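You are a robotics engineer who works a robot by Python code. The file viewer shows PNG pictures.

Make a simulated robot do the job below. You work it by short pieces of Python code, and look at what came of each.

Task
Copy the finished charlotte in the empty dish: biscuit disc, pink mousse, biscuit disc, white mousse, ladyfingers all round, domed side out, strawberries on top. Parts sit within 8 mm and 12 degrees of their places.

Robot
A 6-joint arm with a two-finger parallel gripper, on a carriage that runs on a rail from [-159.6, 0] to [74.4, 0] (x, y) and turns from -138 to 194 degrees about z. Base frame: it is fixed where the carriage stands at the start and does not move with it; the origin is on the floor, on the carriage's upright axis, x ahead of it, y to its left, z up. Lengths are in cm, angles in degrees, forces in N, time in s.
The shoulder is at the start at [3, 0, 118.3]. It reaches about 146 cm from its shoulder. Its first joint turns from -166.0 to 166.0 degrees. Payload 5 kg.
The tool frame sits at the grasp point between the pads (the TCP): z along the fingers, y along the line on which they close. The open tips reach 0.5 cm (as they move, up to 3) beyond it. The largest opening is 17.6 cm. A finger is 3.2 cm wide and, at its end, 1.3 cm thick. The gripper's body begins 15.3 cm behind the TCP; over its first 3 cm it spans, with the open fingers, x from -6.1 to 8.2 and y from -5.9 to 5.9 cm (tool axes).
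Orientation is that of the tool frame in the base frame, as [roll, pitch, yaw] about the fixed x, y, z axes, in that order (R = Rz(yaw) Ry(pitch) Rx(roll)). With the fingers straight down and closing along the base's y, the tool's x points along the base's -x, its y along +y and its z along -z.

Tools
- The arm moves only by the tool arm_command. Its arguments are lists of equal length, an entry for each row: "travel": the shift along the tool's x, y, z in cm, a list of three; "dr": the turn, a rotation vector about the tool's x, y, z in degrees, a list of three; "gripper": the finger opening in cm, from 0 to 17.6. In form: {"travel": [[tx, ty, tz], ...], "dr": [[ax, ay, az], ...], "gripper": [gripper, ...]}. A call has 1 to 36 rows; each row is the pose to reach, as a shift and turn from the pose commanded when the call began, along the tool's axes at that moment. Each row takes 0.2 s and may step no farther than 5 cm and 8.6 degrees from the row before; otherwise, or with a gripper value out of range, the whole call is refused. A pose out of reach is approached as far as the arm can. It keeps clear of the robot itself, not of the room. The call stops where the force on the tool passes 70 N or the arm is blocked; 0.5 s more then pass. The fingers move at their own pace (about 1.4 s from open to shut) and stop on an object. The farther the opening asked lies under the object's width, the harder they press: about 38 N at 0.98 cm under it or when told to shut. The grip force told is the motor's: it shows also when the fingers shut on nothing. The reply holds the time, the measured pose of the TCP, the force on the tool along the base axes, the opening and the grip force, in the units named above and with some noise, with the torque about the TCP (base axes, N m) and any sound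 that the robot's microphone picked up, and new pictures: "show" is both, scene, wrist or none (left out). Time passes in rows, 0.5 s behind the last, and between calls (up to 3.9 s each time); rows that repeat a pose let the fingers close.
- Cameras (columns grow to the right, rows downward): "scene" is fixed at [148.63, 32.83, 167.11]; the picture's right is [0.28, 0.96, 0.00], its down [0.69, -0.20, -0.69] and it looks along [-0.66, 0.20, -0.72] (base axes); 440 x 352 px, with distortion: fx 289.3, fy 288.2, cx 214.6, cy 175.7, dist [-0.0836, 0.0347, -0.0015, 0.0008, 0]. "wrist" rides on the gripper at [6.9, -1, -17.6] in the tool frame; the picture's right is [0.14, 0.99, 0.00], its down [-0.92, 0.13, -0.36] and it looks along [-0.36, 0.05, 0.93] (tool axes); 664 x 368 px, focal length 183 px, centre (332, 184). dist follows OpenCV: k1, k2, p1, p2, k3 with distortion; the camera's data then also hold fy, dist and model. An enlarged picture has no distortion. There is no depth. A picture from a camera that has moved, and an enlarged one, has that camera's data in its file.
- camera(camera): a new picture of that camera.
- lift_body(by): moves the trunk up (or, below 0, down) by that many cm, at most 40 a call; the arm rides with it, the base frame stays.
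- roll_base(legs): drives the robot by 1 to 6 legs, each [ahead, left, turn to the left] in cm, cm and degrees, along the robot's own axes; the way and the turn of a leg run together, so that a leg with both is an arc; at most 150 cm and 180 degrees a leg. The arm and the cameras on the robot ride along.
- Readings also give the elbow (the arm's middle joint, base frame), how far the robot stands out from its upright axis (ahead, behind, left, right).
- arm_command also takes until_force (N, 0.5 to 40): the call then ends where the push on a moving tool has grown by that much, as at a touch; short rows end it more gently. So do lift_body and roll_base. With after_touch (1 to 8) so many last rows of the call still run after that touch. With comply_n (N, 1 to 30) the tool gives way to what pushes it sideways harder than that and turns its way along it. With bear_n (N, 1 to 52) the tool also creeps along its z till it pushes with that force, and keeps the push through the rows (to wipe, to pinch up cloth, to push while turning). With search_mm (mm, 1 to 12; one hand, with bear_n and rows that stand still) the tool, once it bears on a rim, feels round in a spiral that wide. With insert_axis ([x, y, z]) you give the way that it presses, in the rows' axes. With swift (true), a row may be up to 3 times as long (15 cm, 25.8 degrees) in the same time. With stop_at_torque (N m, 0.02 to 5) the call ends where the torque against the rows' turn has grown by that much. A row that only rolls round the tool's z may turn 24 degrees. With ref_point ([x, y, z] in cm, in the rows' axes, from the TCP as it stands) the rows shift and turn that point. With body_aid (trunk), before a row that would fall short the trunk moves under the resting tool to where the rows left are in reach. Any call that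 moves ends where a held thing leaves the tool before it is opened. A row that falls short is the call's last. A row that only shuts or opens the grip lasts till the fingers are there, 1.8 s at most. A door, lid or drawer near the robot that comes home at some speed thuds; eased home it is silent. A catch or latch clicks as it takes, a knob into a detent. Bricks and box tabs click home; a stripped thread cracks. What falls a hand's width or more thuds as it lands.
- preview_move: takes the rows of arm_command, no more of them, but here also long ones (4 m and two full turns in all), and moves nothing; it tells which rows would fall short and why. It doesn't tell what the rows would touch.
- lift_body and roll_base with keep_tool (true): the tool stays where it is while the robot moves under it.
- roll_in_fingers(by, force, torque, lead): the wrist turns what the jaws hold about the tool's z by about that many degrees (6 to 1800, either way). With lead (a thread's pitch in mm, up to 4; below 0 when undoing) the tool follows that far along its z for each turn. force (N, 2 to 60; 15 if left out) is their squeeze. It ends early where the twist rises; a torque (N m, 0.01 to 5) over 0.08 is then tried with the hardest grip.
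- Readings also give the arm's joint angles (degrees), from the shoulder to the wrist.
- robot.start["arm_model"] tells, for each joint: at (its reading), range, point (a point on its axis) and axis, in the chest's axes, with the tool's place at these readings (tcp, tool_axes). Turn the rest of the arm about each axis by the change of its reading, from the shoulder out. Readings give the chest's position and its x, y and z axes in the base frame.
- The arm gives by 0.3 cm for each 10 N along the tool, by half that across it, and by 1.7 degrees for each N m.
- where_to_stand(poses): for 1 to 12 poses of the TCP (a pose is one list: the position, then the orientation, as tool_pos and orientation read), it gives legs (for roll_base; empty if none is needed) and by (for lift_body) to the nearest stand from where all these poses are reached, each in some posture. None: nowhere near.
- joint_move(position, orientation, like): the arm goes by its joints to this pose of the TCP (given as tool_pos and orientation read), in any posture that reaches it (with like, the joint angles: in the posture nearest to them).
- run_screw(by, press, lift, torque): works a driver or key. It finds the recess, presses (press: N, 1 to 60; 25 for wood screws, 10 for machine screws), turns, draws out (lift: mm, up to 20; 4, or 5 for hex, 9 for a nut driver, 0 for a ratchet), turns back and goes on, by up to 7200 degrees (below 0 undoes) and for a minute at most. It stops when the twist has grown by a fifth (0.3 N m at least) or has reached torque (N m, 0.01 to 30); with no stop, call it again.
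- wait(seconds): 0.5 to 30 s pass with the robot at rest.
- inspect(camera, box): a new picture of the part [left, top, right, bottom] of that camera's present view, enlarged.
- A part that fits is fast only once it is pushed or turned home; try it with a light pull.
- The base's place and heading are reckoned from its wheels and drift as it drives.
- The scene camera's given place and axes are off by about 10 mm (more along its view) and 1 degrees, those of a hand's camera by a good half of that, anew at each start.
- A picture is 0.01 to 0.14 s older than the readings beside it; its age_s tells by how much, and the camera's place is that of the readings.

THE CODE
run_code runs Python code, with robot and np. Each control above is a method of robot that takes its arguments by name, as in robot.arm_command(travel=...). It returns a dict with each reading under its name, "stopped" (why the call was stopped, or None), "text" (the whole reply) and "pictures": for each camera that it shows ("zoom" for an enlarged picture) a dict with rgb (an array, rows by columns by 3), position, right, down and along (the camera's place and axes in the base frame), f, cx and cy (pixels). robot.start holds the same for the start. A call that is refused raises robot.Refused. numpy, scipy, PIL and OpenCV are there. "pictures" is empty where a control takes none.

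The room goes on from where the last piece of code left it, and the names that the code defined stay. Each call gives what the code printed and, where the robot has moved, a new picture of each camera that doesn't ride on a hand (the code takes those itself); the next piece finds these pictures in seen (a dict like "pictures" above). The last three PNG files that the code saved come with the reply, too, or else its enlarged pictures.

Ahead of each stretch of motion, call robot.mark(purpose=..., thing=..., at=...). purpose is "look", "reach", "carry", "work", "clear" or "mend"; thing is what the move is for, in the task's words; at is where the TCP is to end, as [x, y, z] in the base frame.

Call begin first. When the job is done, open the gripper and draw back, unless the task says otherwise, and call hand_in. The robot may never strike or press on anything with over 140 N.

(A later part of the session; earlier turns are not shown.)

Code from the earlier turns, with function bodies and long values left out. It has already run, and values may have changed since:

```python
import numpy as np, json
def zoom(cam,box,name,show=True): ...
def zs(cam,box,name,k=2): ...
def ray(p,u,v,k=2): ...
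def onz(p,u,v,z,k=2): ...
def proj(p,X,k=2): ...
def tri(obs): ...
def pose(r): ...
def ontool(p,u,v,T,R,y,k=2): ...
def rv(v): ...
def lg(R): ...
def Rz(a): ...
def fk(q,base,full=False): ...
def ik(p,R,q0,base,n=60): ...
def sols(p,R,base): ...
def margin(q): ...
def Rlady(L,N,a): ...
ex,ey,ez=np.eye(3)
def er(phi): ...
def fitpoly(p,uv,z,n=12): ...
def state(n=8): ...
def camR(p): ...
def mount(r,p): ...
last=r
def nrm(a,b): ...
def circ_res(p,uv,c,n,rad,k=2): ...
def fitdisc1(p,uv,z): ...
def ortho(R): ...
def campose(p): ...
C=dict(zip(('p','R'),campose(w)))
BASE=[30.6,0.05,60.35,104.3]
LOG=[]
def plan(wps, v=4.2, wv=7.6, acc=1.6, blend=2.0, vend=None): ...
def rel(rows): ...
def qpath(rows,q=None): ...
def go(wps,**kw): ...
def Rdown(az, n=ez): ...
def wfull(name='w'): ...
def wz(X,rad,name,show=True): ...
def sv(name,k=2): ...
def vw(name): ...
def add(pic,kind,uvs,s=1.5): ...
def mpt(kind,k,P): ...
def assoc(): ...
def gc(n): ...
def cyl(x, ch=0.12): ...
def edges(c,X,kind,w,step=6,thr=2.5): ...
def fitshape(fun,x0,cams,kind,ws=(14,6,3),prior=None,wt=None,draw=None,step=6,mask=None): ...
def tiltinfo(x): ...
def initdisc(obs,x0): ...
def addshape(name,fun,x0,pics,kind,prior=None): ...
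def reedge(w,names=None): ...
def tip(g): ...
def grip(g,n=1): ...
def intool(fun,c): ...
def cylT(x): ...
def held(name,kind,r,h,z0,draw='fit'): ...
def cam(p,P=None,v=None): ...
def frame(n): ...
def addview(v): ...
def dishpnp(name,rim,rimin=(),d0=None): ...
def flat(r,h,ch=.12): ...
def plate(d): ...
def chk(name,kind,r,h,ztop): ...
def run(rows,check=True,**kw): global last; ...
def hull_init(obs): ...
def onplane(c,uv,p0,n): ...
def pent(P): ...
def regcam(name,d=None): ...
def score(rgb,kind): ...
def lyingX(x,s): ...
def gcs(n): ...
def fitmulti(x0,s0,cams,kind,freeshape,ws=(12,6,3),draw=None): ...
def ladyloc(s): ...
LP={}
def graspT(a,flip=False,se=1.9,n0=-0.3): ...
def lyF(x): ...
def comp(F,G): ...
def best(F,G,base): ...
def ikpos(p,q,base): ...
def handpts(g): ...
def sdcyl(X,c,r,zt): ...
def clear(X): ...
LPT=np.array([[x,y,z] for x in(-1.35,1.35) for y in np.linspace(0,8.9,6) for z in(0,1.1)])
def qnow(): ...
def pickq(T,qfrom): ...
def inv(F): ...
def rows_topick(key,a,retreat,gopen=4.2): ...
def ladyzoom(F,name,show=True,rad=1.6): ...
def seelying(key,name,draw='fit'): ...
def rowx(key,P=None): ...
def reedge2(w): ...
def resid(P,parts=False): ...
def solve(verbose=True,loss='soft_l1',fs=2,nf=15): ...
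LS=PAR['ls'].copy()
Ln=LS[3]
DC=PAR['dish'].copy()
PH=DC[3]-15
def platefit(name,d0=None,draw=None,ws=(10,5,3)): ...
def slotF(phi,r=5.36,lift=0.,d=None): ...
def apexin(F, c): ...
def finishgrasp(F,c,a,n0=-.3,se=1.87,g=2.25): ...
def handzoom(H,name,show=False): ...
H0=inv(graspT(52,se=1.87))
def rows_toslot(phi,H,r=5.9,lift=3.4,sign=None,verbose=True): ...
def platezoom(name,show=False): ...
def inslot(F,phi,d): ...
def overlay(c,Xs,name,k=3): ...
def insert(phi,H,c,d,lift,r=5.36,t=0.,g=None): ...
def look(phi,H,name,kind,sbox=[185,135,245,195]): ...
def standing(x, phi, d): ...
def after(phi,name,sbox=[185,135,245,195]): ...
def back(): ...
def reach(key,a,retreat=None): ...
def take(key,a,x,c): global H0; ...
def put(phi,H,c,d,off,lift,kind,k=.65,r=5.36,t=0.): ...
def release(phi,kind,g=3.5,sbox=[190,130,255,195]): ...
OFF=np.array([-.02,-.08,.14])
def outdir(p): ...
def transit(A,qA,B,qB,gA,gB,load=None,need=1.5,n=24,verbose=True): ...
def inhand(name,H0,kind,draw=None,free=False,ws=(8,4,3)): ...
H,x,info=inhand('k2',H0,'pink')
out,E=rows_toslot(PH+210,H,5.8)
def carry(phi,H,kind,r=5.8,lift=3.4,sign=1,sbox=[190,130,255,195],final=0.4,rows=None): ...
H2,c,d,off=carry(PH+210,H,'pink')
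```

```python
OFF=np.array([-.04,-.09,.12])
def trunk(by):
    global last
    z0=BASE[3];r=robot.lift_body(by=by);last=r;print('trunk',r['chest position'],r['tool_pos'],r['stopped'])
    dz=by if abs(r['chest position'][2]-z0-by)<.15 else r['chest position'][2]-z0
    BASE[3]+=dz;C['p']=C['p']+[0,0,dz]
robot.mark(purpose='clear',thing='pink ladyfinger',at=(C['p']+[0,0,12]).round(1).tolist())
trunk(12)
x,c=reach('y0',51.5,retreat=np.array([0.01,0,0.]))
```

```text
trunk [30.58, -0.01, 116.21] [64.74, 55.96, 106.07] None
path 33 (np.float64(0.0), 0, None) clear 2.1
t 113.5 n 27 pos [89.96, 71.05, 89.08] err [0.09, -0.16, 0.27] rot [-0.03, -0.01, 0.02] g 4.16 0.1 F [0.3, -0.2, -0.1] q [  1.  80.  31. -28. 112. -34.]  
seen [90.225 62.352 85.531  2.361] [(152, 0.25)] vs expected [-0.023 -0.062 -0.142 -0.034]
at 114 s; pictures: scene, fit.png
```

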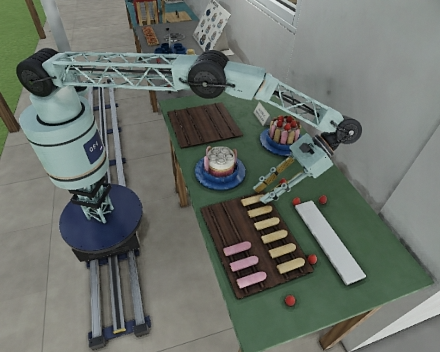

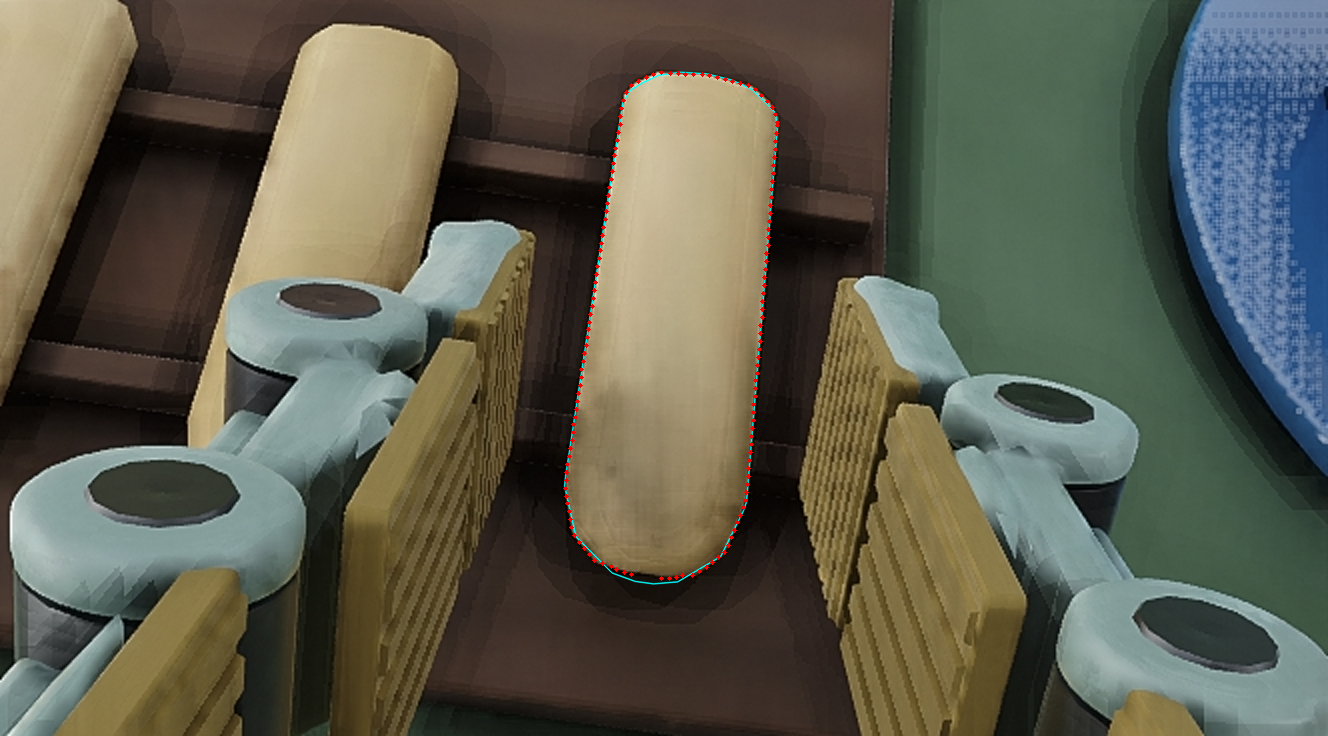

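```python
def blend(key,x,c,k=.7):
    x0=LP[key].copy();x0[:3]+=c['T']-C['p']-OFF;y=x0+k*(x-x0);y[0]=x0[0]+.85*(x-x0)[0];return y
H=take('y0',51.5,blend('y0',x,c),c)
from scipy.spatial import ConvexHull
def fingergap(H,lift,g,r=5.36):
    # least distance (by hull planes) from finger boxes to the standing neighbours
    T=comp(slotF(0,r,lift),inv(H));t=tip(g)
    P=np.array([[x,s*(g/2+y),z] for s in(-1,1) for x in np.linspace(-1.6,1.6,17) for y in np.linspace(0,1.3,8) for z in np.linspace(t-1.5,t,9)]);P=T[0]+P@T[1].T;out=[]
    for ph in(-30,30):
        S=slotF(ph,5.36,0);eq=ConvexHull(S[0]+ladyloc(LS)@S[1].T).equations;out.append((P@eq[:,:3].T+eq[:,3]).max(1).min())
    return min(out)
for lift in(1.4,1.6,1.8,2.0):print(lift,[round(fingergap(H,lift,g),2) for g in(2.62,3.0,3.4)])
G=inv(H);load=H[0]+LPT@H[1].T
E=comp(slotF(PH+240,6.1,3.5+12),G);E=(E[0]-OFF,E[1]);A=(C['p']+[0,0,3.],C['R']);qA=ik(*A,qnow(),BASE)[0]
print([q.round(1) for q in sols(*E,BASE)],qA)
qB=ik(*E,[10,16,145,-24,-20,12],BASE)[0]
W=transit(A,qA,E,qB,C['g'],C['g'],load,2.5)
rows=plan([(A[0],A[1],C['g'])]+W+[(E[0],E[1],C['g'])],wv=6.5,vend=.8,acc=1.3,blend=2.5)
print(np.c_[qpath(rows)[1:],[p for p,R,g in rows],[clear(p+np.r_[handpts(2.6),load]@R.T) for p,R,g in rows]].round(1));print(robot.preview_move(**rel(rows[:36]))['text'])
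```

```text
apex [0.019 1.62  0.5  ] move [-0.019 -0.012 -0.8  ]
t 114.8 n 4 pos [90.0, 71.02, 88.23] err [0.14, -0.12, 0.16] rot [-0.01, -0.14, -0.02] g 2.62 11.0 F [0.1, 0.1, 0.6] q [  1.  81.  31. -28. 112. -33.]  
in hand [ 0.002 -0.015  0.116 -0.008 -0.001 -0.016] [(113, 0.5)]
1.4 [np.float64(-0.28), np.float64(-0.32), np.float64(-0.33)]
1.6 [np.float64(-0.13), np.float64(-0.15), np.float64(-0.16)]
1.8 [np.float64(0.02), np.float64(-0.01), np.float64(-0.02)]
2.0 [np.float64(0.17), np.float64(0.14), np.float64(0.13)]
[array([ 10.4,  14.7, 145.6, -25.7, -19.9,  13.6]), array([  10.4,   14.7,  145.6,  154.3,   19.9, -166.4])] [  1.29   78.748  32.343 -27.786 112.699 -33.763]
path 35 (np.float64(0.0), 0, None) clear 2.1
[[  1.3  80.2  31.8 -27.6 111.9 -33.3  89.8  71.1  88.8  -1.3]
 [  1.2  78.1  34.3 -27.7 111.1 -33.1  89.6  70.9  90.7   0.6]
 [  0.5  70.9  47.1 -27.5 102.4 -30.   88.6  70.1  93.1   2.9]
 [ -0.2  63.2  60.1 -27.4  91.8 -26.3  87.1  68.8  95.3   4.3]
 [ -0.5  56.8  70.5 -27.3  82.4 -22.9  85.6  67.5  97.2   5.4]
 [ -0.6  51.1  79.4 -27.1  73.7 -19.8  84.   66.2  98.8   5.3]
 [ -0.6  45.8  87.2 -27.   65.4 -16.9  82.5  64.9 100.3   4.5]
 [ -0.3  41.1  94.3 -26.9  57.5 -14.1  80.9  63.6 101.7   3.9]
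 [  0.1  36.6 100.8 -26.8  49.9 -11.3  79.4  62.4 103.    3.2]
 [  0.6  32.6 106.8 -26.7  42.3  -8.7  77.9  61.1 104.1   2.7]
 [  1.4  28.8 112.5 -26.5  34.9  -6.   76.4  59.9 105.1   2.8]
 [  2.2  25.4 117.9 -26.4  27.6  -3.4  75.   58.7 106.1   3.4]
 [  3.2  22.4 122.9 -26.3  20.3  -0.8  73.6  57.5 106.9   4. ]
 [  4.3  19.8 127.7 -26.1  13.    1.8  72.3  56.4 107.6   4.6]
 [  5.6  17.7 132.3 -25.9   5.6   4.2  71.   55.4 108.2   5.2]
 [  6.9  16.1 136.5 -26.7  -1.8   7.8  69.9  54.4 108.7   5.7]
 [  8.1  15.2 139.9 -26.1  -8.1   9.5  69.   53.7 108.9   6. ]
 [  9.1  14.8 142.4 -26.  -13.1  11.3  68.4  53.2 109.1   6.3]
 [  9.8  14.7 144.2 -25.9 -16.7  12.5  68.   52.8 109.1   6.5]
 [ 10.3  14.7 145.2 -25.8 -19.   13.3  67.7  52.6 109.1   6.6]
 [ 10.4  14.7 145.6 -25.7 -19.9  13.6  67.6  52.5 109.1   6.6]]
every row is in reach
at 115 s; pictures: scene, fit2.png
```

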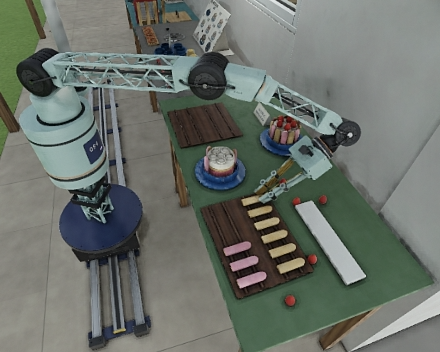

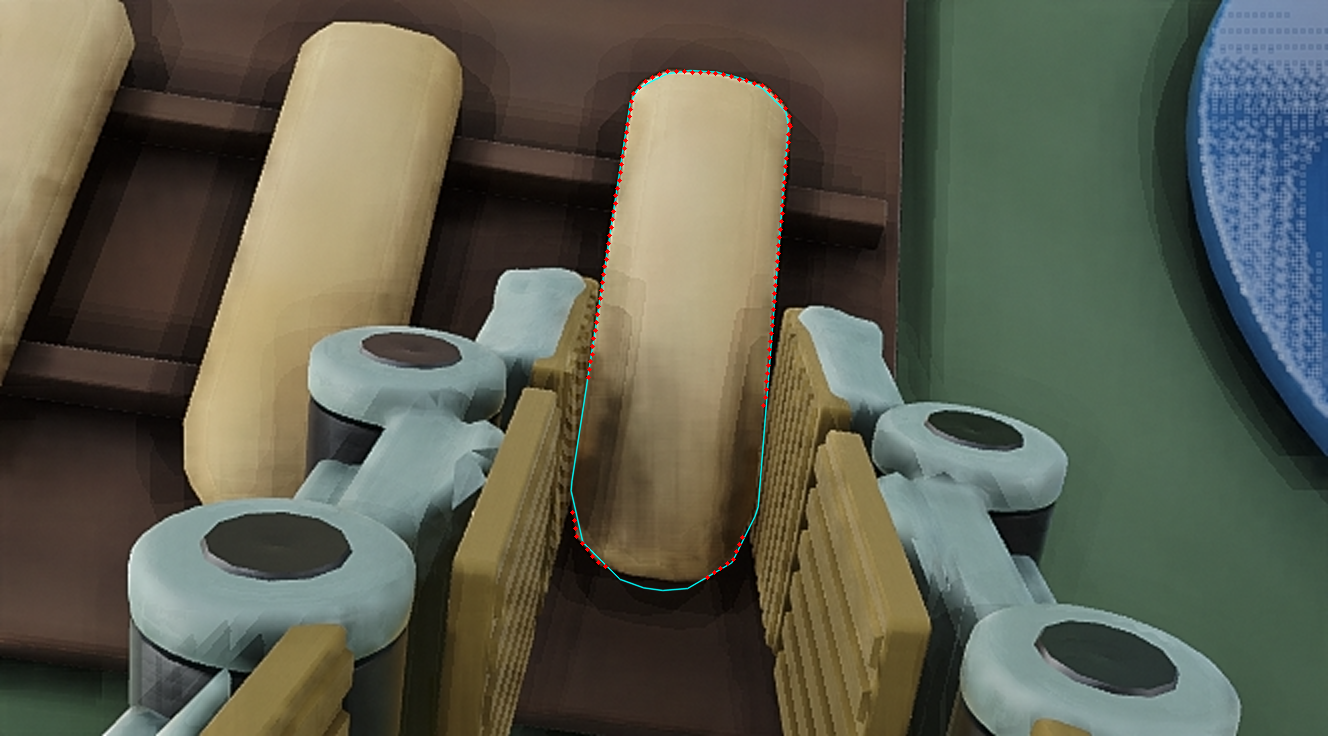

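```python
robot.mark(purpose='carry',thing='yellow ladyfinger',at=(comp(slotF(PH+240,5.36,2),G)[0]-OFF).round(1).tolist())
run(rows)
e=LOG[-1];assert np.linalg.norm(e['Tc']-C['p'])<.4 and np.degrees(np.linalg.norm(lg(e['Rc']@C['R'].T)))<1
trunk(-12)
H2,c,d,off=carry(PH+240,H,'yellow',rows=[])
```

```text
t 119.6 n 21 pos [67.63, 52.64, 109.11] err [-0.1, -0.12, 0.01] rot [0.25, 0.05, 0.07] g 2.62 10.7 F [0.0, 0.0, -0.2] q [ 10.  15. 146. -26. -20.  14.]  
trunk [30.59, 0.01, 104.41] [67.61, 52.67, 97.23] None
slip [ 0.008 -0.    -0.    -0.202 -0.006  0.005] [(94, 0.25)]
dish [71.547 60.356 87.981] [(148, 0.24)] off [-0.186  0.01   0.031]
foot t -0.20 r 6.07 lift 3.41 | at 7.8: t -0.18 r 6.07 | yaw 0.1
foot t -0.20 r 6.09 lift 3.41 | at 7.8: t -0.17 r 6.07 | yaw 0.1
at 122 s; pictures: scene, fit.png, s_k3.png
```

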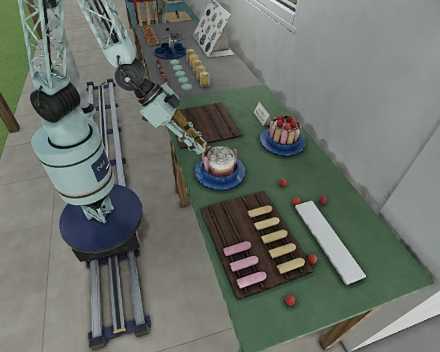

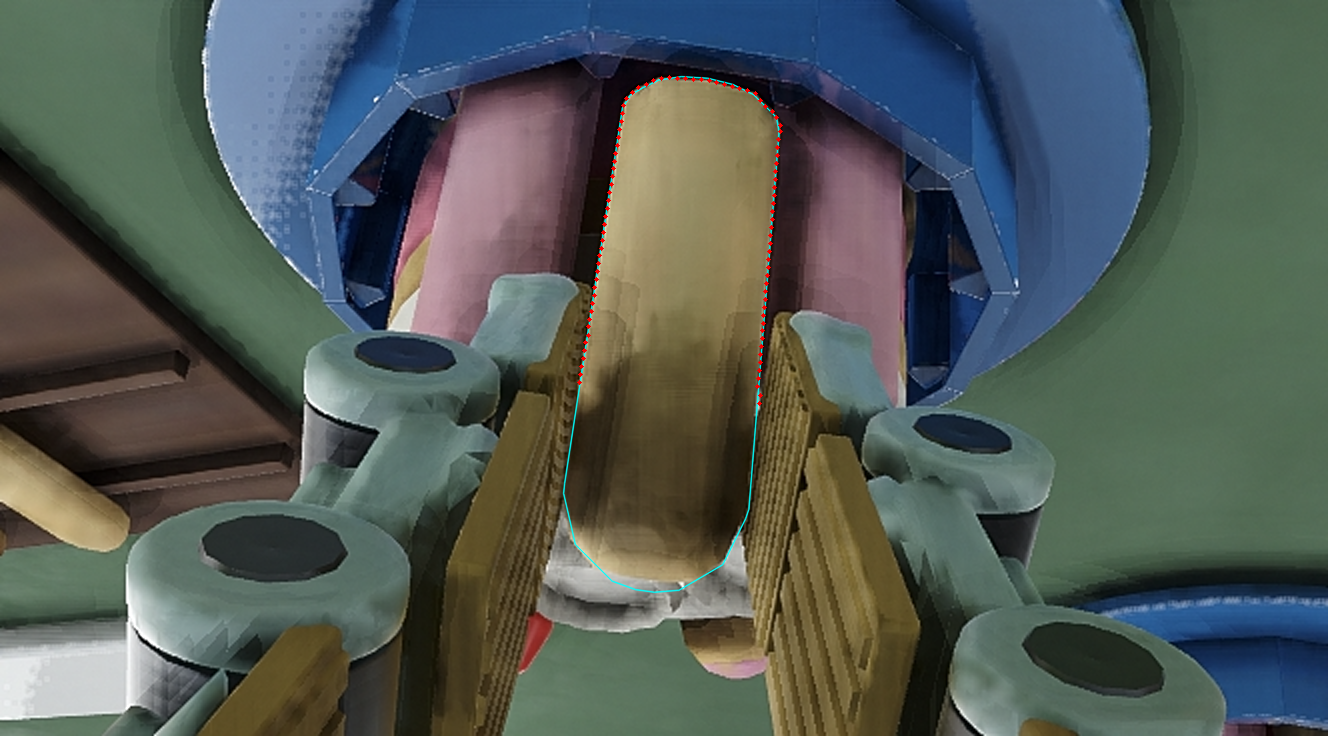

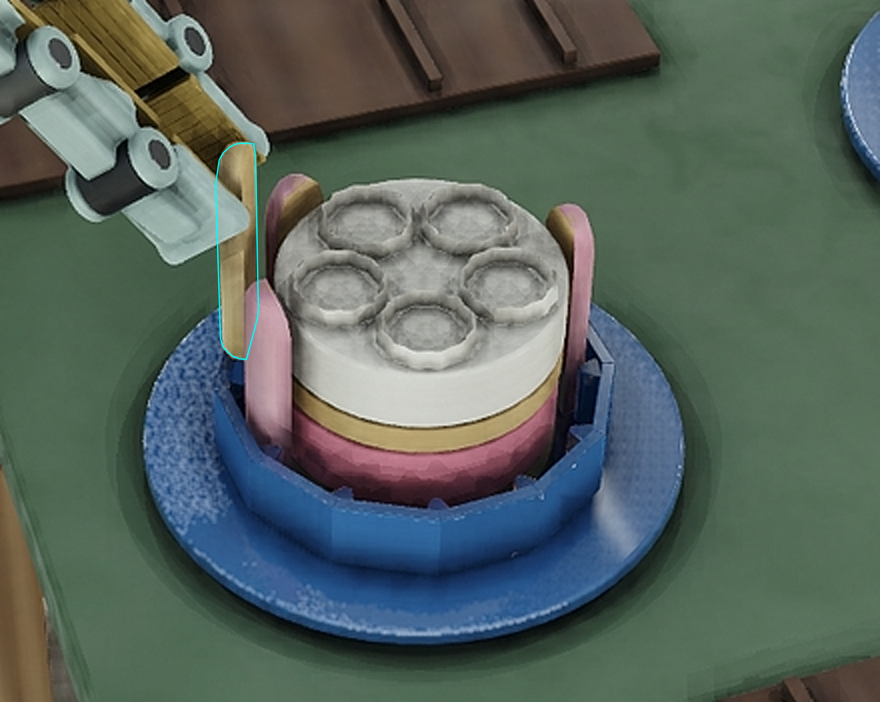

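```python
ok=put(PH+240,H,c,d,off,1.95,'yellow',k=.85,r=5.38)
handzoom(H,'k4',True);zs('scene',[190,135,235,180],'s_tmp')
```

```text
t 123.5 n 7 pos [68.0, 53.0, 95.73] err [-0.07, 0.11, -0.1] rot [0.16, 0.07, 0.12] g 2.62 11.2 F [0.5, -0.1, -0.8] q [ 11.  17. 146. -24. -22.  12.]  
foot t 0.00 r 5.40 lift 1.92 | at 7.8: t 0.02 r 5.41 | yaw 0.1 off [-0.181 -0.029  0.015]
at 123 s; pictures: scene, k4.png, s_tmp.png
```

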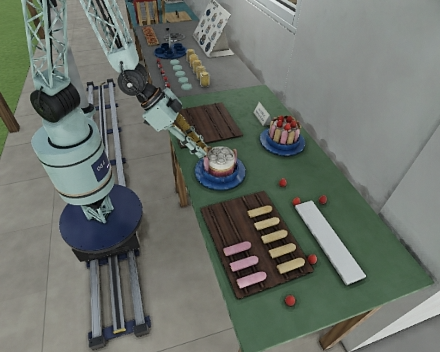

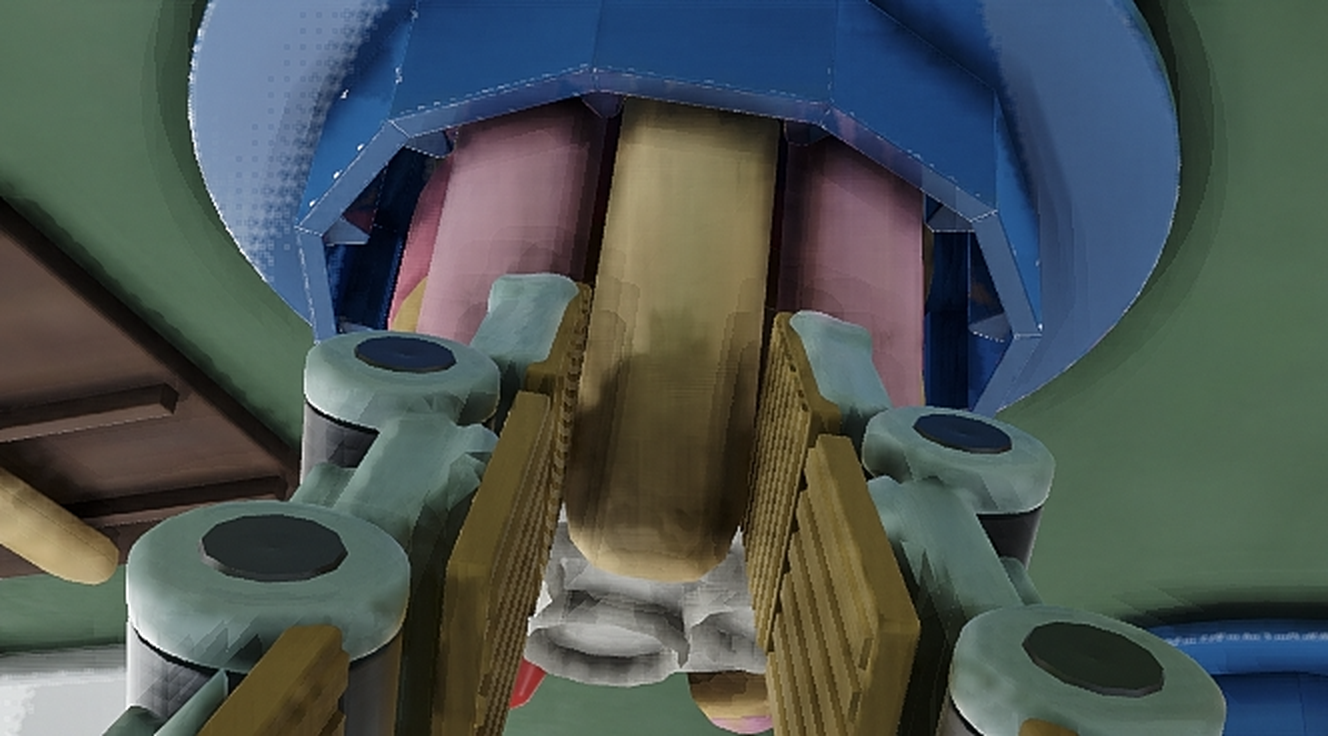

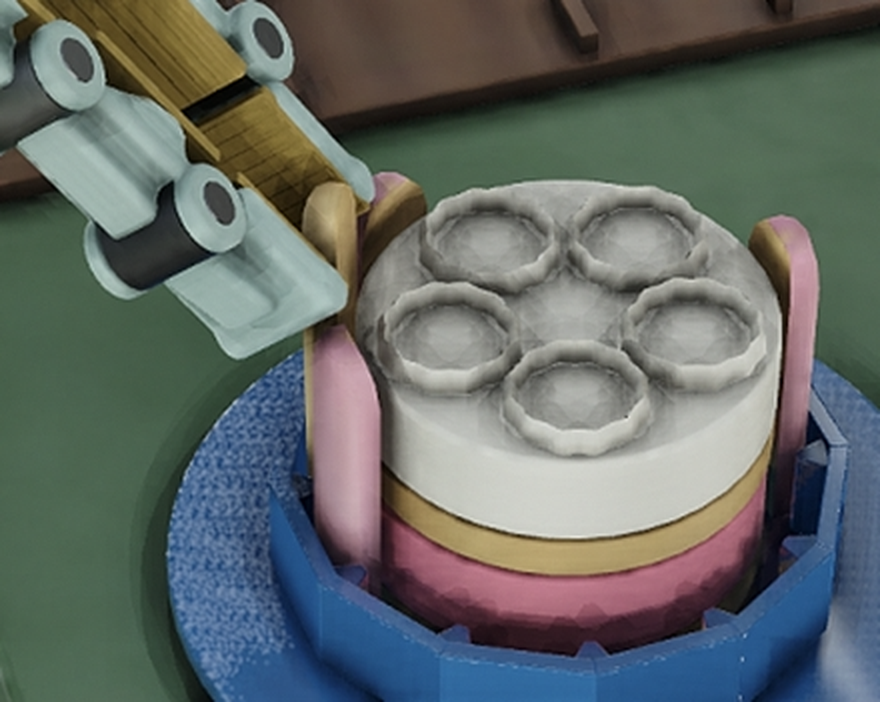

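```python
release(PH+240,'yellow',g=3.3,sbox=[190,135,245,185]);print(last['text'])
```

```text
t 124.4 n 1 pos [67.99, 52.99, 95.68] err [-0.08, 0.11, -0.15] rot [0.14, 0.07, 0.11] g 3.36 0.1 F [0.8, 0.1, 0.6] q [ 11.  17. 146. -24. -22.  12.]  
off [-0.198 -0.062 -0.024]
time_s: 124.4
tool_pos: [67.99, 52.99, 95.68]
orientation: [179.8, 38.7, -116.4]
ft_force: [0.8, 0.1, 0.6]
mean force: [-0.14, 0.04, 0.25]
moment: [0.04, 0.02, -0.03]
grip_width: 3.36
finger_force: 0.1
joint angles: [10.6, 16.9, 0.0, 145.6, -24.0, -22.1, 11.5]
elbow: [47.31, 20.22, 165.53]
joints allow a turn about the tool's z of: [160.0, -180.0]
trunk travel left (down, up): [-1.0, 34.0]
robot x, y, heading: [30.75, 0.17, 60.2]
stands out: [67.9, 117.1, 192.0, 64.7]
chest position: [30.59, -0.0, 104.39]
chest axes: [[0.4945, 0.8692, 0.0], [-0.8692, 0.4945, 0.0], [0.0, 0.0, 1.0]]
at 124 s; pictures: scene, ov.png, s_tmp.png
```

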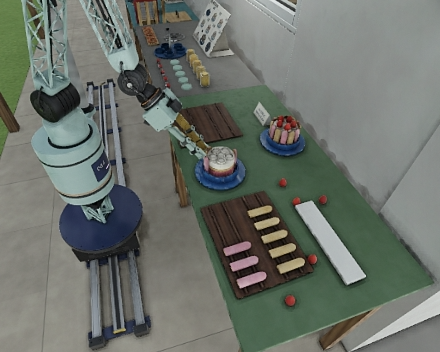

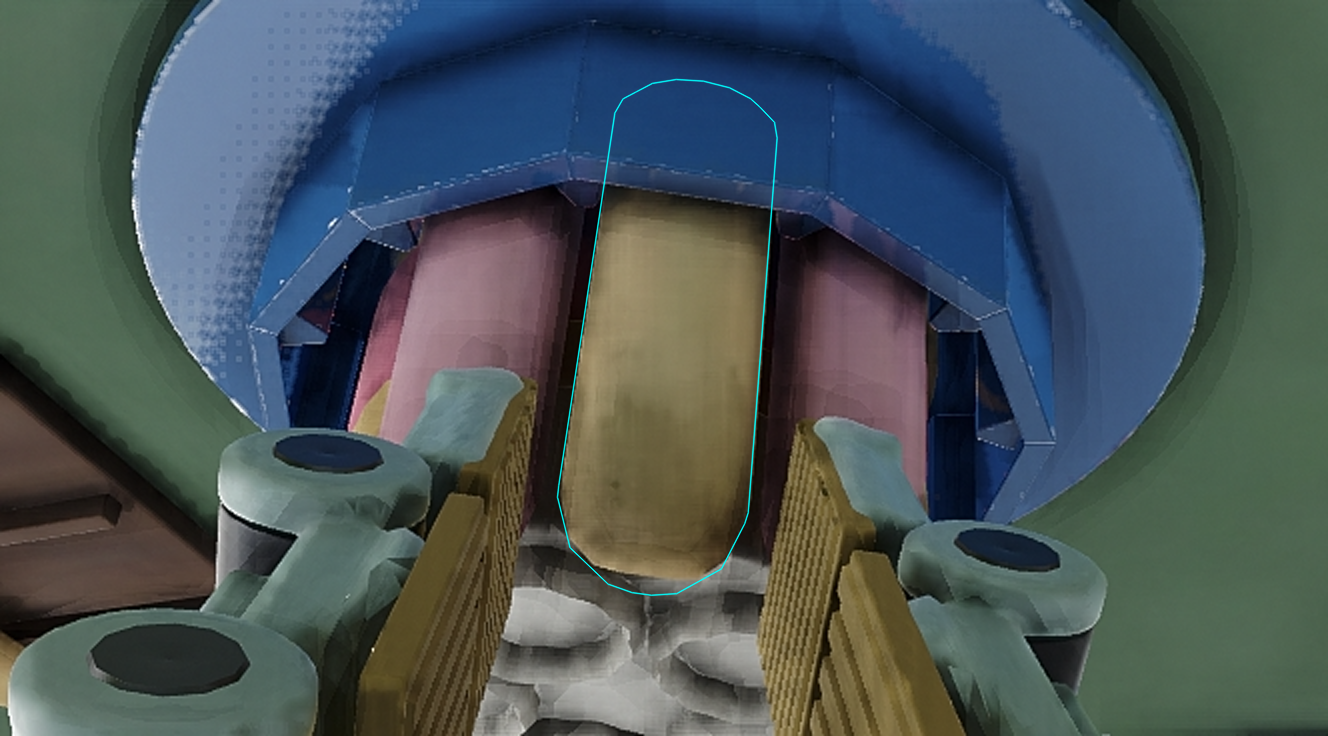

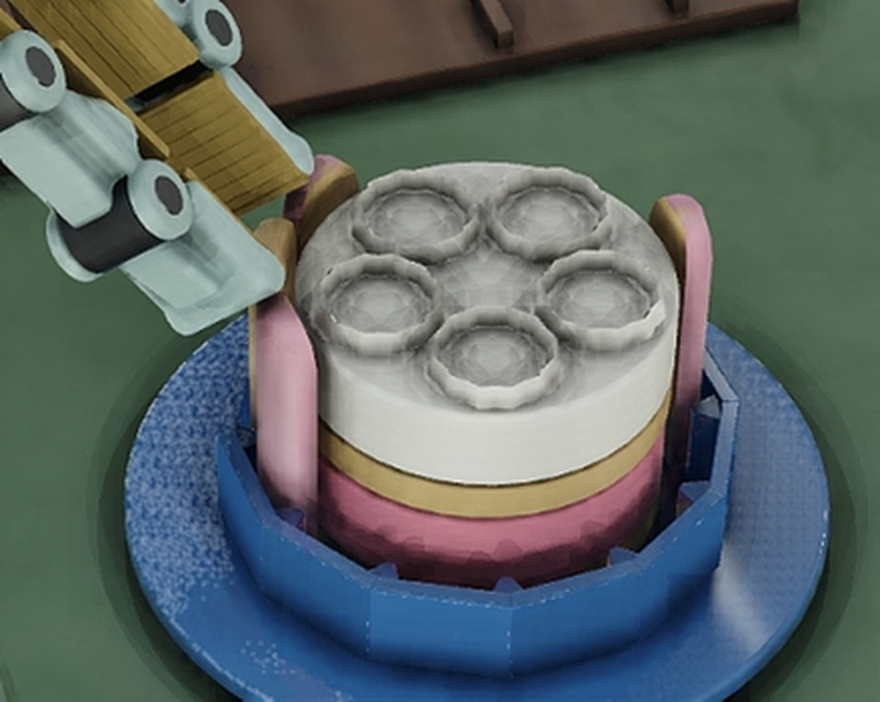

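```python
def mg(F,G,b,dzs=(0,)):
    out=[]
    for dz in dzs:
        T=comp(F,G);s=[q for q in sols(T[0]+dz,T[1],b) if q[4]>0];out.append(max([margin(q) for q in s]) if s else -99)
    return min(out)
for bx in(62,64,66,68):
    b=[bx,0,60.35,104.3];print('x',bx)
    for key,k in(('p3',5),('p4',1),('p5',11),('y1',10),('y2',2),('y3',4),('y4',6),('y5',0)):
        phi=PH+30*k
        print(key,round(phi),[(a,round(mg(lyF(LP[key]),graspT(a),b,(0*ez,3.5*ez))),round(mg(slotF(phi,5.36,1.9),graspT(a),b,(0*ez,er(phi)*2+ez*3.5)))) for a in(46,49,52,55,58)])
```

```text
x 62
p3 154 [(46, 25, 20), (49, 22, 21), (52, 19, 23), (55, 16, 24), (58, 13, 26)]
p4 34 [(46, 23, 14), (49, 20, 14), (52, 17, 15), (55, 14, 16), (58, 11, 16)]
p5 334 [(46, 21, 18), (49, 18, 18), (52, 15, 18), (55, 12, 18), (58, 9, 19)]
y1 304 [(46, 16, -1), (49, 12, 0), (52, 9, 1), (55, 5, 2), (58, 2, 4)]
y2 64 [(46, 14, 1), (49, 10, 1), (52, 7, 1), (55, 3, 2), (58, 0, 2)]
y3 124 [(46, 12, 11), (49, 8, 12), (52, 4, 12), (55, 1, 13), (58, -3, 13)]
y4 184 [(46, 9, 23), (49, 5, 22), (52, 2, 22), (55, -2, 22), (58, -6, 22)]
y5 4 [(46, 5, 21), (49, 1, 23), (52, -3, 24), (55, -7, 26), (58, -11, 28)]
x 64
p3 154 [(46, 26, 20), (49, 23, 21), (52, 20, 22), (55, 17, 23), (58, 14, 25)]
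p4 34 [(46, 24, 14), (49, 21, 15), (52, 18, 16), (55, 15, 16), (58, 12, 17)]
p5 334 [(46, 22, 17), (49, 19, 17), (52, 16, 17), (55, 13, 17), (58, 10, 17)]
y1 304 [(46, 16, -2), (49, 13, -1), (52, 9, 0), (55, 6, 1), (58, 2, 3)]
y2 64 [(46, 14, 2), (49, 11, 2), (52, 7, 2), (55, 4, 3), (58, 1, 3)]
y3 124 [(46, 12, 10), (49, 9, 11), (52, 5, 11), (55, 2, 12), (58, -2, 12)]
y4 184 [(46, 10, 23), (49, 6, 23), (52, 3, 23), (55, -1, 23), (58, -5, 23)]
y5 4 [(46, 7, 22), (49, 3, 23), (52, -1, 25), (55, -5, 27), (58, -9, 29)]
x 66
p3 154 [(46, 26, 19), (49, 23, 20), (52, 20, 21), (55, 17, 23), (58, 14, 24)]
p4 34 [(46, 25, 15), (49, 22, 16), (52, 19, 16), (55, 16, 17), (58, 13, 18)]
p5 334 [(46, 23, 15), (49, 20, 15), (52, 17, 16), (55, 14, 16), (58, 11, 16)]
y1 304 [(46, 16, -4), (49, 13, -2), (52, 10, -1), (55, 6, 0), (58, 3, 2)]
y2 64 [(46, 15, 3), (49, 11, 3), (52, 8, 3), (55, 5, 3), (58, 1, 4)]
y3 124 [(46, 13, 10), (49, 10, 10), (52, 6, 10), (55, 3, 11), (58, -1, 11)]
y4 184 [(46, 11, 22), (49, 7, 24), (52, 4, 24), (55, 0, 24), (58, -4, 24)]
y5 4 [(46, 8, 22), (49, 4, 23), (52, 0, 25), (55, -3, 27), (58, -7, 29)]
x 68
p3 154 [(46, 27, 19), (49, 24, 20), (52, 21, 21), (55, 18, 22), (58, 15, 23)]
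p4 34 [(46, 25, 15), (49, 22, 16), (52, 19, 17), (55, 16, 18), (58, 13, 19)]
p5 334 [(46, 23, 14), (49, 20, 14), (52, 17, 14), (55, 14, 15), (58, 11, 15)]
y1 304 [(46, 17, -5), (49, 13, -4), (52, 10, -2), (55, 7, -1), (58, 3, 1)]
y2 64 [(46, 15, 4), (49, 12, 4), (52, 9, 4), (55, 5, 4), (58, 2, 5)]
y3 124 [(46, 14, 9), (49, 10, 9), (52, 7, 9), (55, 3, 10), (58, 0, 10)]
y4 184 [(46, 12, 22), (49, 8, 25), (52, 4, 25), (55, 1, 25), (58, -3, 25)]
y5 4 [(46, 9, 22), (49, 5, 24), (52, 1, 25), (55, -2, 27), (58, -6, 30)]
at 124 s; pictures: none, as the robot has not moved
```

```python
robot.mark(purpose='clear',thing='yellow ladyfinger',at=(C['p']+[0,0,4.5]).round(1).tolist())
go([(C['p']+[0,0,4.5],C['R'],4.2)])
T=comp(lyF(LP['p3']),graspT(52));robot.mark(purpose='reach',thing='pink ladyfinger',at=T[0].round(1).tolist())
ch0=np.array(last['chest position']);ax0=np.array(last['chest axes']);e0=LOG[-1]
hd=np.radians(60.3);r=robot.roll_base(legs=[[round(32.9*np.cos(hd),2),round(-32.9*np.sin(hd),2),0]]);last=r;print(r['text'])
```

```text
t 126.0 n 4 pos [68.03, 53.08, 100.07] err [-0.02, 0.11, -0.14] rot [-0.07, 0.16, 0.14] g 4.24 0.1 F [0.6, 0.6, -0.2] q [ 10.  12. 143. -34. -15.  23.]  
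time_s: 128.4
tool_pos: [102.0, 53.12, 100.11]
orientation: [179.9, 38.5, -116.5]
ft_force: [0.6, 0.4, -0.1]
moment: [0.05, 0.03, 0.0]
grip_width: 4.24
finger_force: 0.0
joint angles: [10.4, 11.9, 0.0, 143.2, -33.7, -15.4, 22.1]
elbow: [77.19, 16.11, 166.87]
trunk travel left (down, up): [-1.0, 34.0]
robot x, y, heading: [64.13, -0.12, 60.4]
stands out: [68.0, 134.2, 221.3, 35.3]
chest position: [64.5, 0.02, 104.19]
chest axes: [[0.4958, 0.8685, -0.0001], [-0.8685, 0.4958, 0.0001], [0.0001, 0.0, 1.0]]
at 128 s; pictures: scene
```

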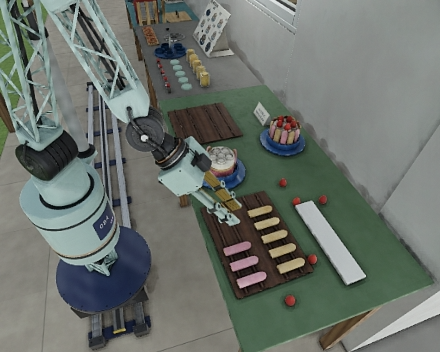

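```python
ch1=np.array(r['chest position']);ax1=np.array(r['chest axes']);dh=np.degrees(np.arctan2(ax1[0,1],ax1[0,0])-np.arctan2(ax0[0,1],ax0[0,0]));print(ch0,ch1,dh)
ch0[2]=ch1[2]=0;C['p']=ch1+Rz(dh)@(C['p']-ch0);C['R']=Rz(dh)@C['R'];BASE=[ch1[0],ch1[1],60.35+dh,104.3]
wfull('m1');c=gc('m1');print('read-cmd',c['T']-C['p'],np.degrees(lg(c['R']@C['R'].T)))
for k in('p3','p4','p5','y1','y3','y5'):
    ladyzoom(lyF(LP[k]),'m1_'+k,False);c=gc('m1_'+k)
    x,info=fitshape(lambda x:lyingX(x,LS),LP[k],[c],'pink' if k[0]=='p' else 'yellow',ws=(40,20,8,3),step=4,prior=lambda x:(x[2:3]-LP[k][2])*100);print(k,x-LP[k],info)
platezoom('m1_pl');print(platefit('m1_pl',ws=(30,12,5,3),draw='fit'),DC)
```

```text
[ 30.59   0.01 104.39] [ 64.5    0.02 104.19] -0.08456861280006989
read-cmd [-0.182  0.011 -0.023] [-0.028 -0.093  0.002]
p3 [ 0.095 -0.065  0.157 -0.113] [(173, 0.14)]
p4 [ 0.071 -0.071  0.154 -0.201] [(184, 0.19)]
p5 [ 0.116 -0.048  0.102 -0.268] [(190, 0.22)]
y1 [ 0.128  0.051  0.003 -0.192] [(162, 0.25)]
y3 [ 0.13  -0.125  0.168  0.251] [(173, 0.33)]
y5 [ 0.217  0.049 -0.    -0.162] [(97, 0.21)]
(array([71.532, 60.429, 87.874]), [(100, 0.04)]) [71.486 60.308 87.989 18.657]
at 128 s; pictures: m1.png, fit.png
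```

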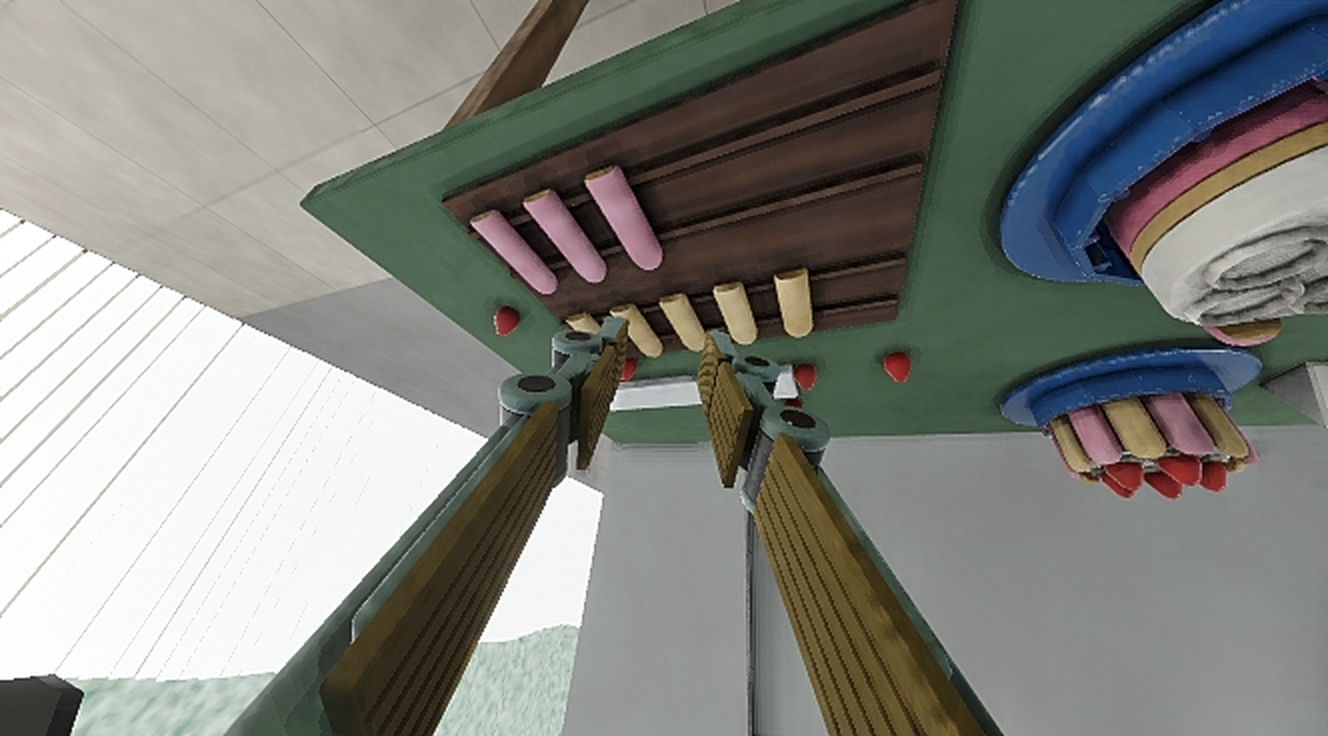

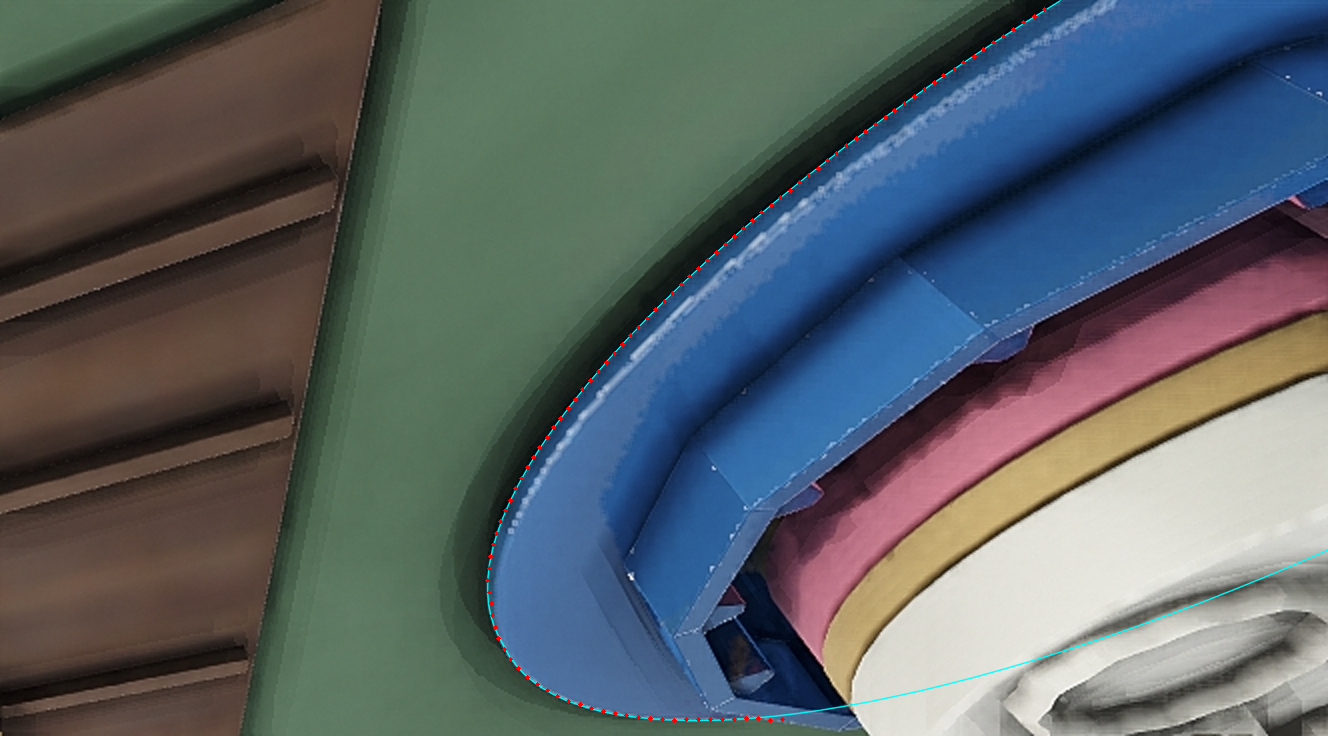

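```python
OFF=np.array([-.17,-.08,.08])
def reach(key,a,retreat=None,wv=7.6):
    G=graspT(a);T=comp(lyF(LP[key]),G);T=(T[0]-OFF,T[1]);gopen=4.2
    A=(C['p']+(back() if retreat is None else retreat),C['R']);qA=ik(*A,qnow(),BASE)[0]
    B=(T[0]+[0,0,3.5],T[1]);qB=ik(*B,[0,60,65,-25,100,-25],BASE)[0]
    W=transit(A,qA,B,qB,C['g'],gopen)
    rows=plan([(A[0],A[1],C['g'])]+W+[(B[0],B[1],gopen),(T[0]+[0,0,.7],T[1],gopen)],vend=.6,blend=2.5,wv=wv)
    pv=robot.preview_move(**rel(rows[:36]))['text'];assert 'every row is in reach' in pv,pv
    robot.mark(purpose='reach',thing=('pink' if key[0]=='p' else 'yellow')+' ladyfinger',at=T[0].round(1).tolist())
    run(rows);assert not last['stopped']
    return seelying(key,'k1')
x,c=reach('p3',52,retreat=np.array([0,.01,0]),wv=6.5)
```

```text
path 11 (np.float64(0.0), 0, None) clear 1.9
t 133.0 n 21 pos [106.57, 59.07, 88.96] err [0.03, 0.08, -0.01] rot [-0.03, -0.13, 0.03] g 4.24 0.0 F [-0.9, -0.5, 0.0] q [ -4.  54.  81. -22.  93. -19.]  
seen [107.061  50.079  85.519   2.441] [(152, 0.23)] vs expected [ 0.049 -0.237  0.091  0.046]
at 133 s; pictures: scene, fit.png
```

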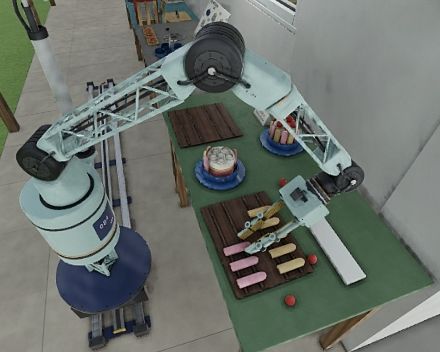

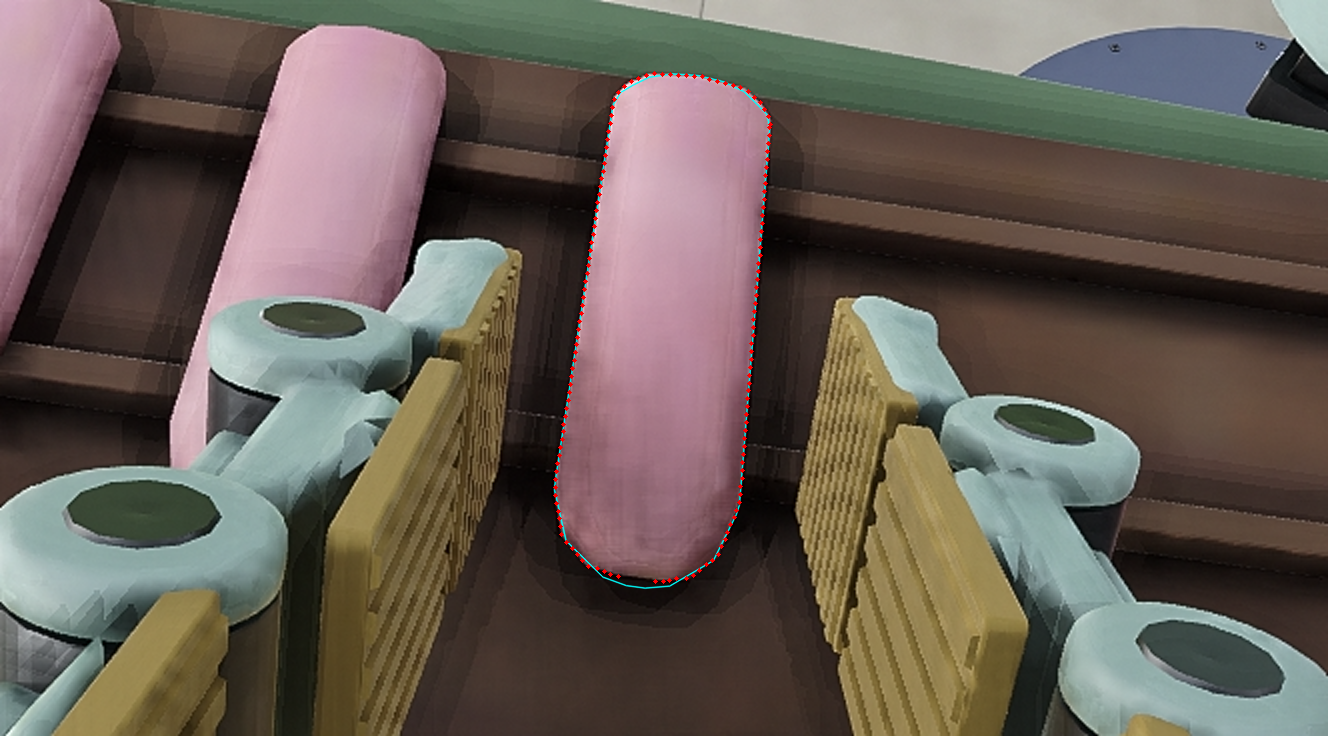

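```python
OFF=np.array([-.18,0.0,.04])
H=take('p3',52,blend('p3',x,c,.85),c)
H2,c,d,off=carry(PH+150,H,'pink')
```

```text
apex [-0.021  1.453  0.318] move [ 0.029 -0.182 -0.618]
t 134.4 n 4 pos [106.61, 58.57, 88.37] err [-0.07, -0.12, -0.01] rot [-0.1, -0.14, -0.03] g 2.6 11.2 F [0.2, -0.4, 0.1] q [ -4.  54.  82. -22.  93. -19.]  
in hand [ 0.013  0.17  -0.029 -0.007 -0.022  0.016] [(113, 0.25)]
t 139.9 n 25 pos [64.02, 64.14, 96.8] err [-0.07, -0.01, -0.12] rot [-0.07, 0.36, -0.24] g 2.6 11.3 F [-0.1, 0.3, 0.3] q [-46.  34. 106. -28.  71. 149.]  
slip [-0.002  0.    -0.     0.019 -0.006 -0.005] [(88, 0.25)]
dish [71.421 60.33  88.008] [(140, 0.25)] off [-0.006 -0.035 -0.14 ]
foot t -0.00 r 5.67 lift 3.21 | at 7.8: t -0.03 r 5.63 | yaw -0.2
foot t -0.00 r 5.67 lift 3.21 | at 7.8: t -0.03 r 5.63 | yaw -0.2
at 140 s; pictures: scene, fit2.png, fit.png, s_k3.png
```

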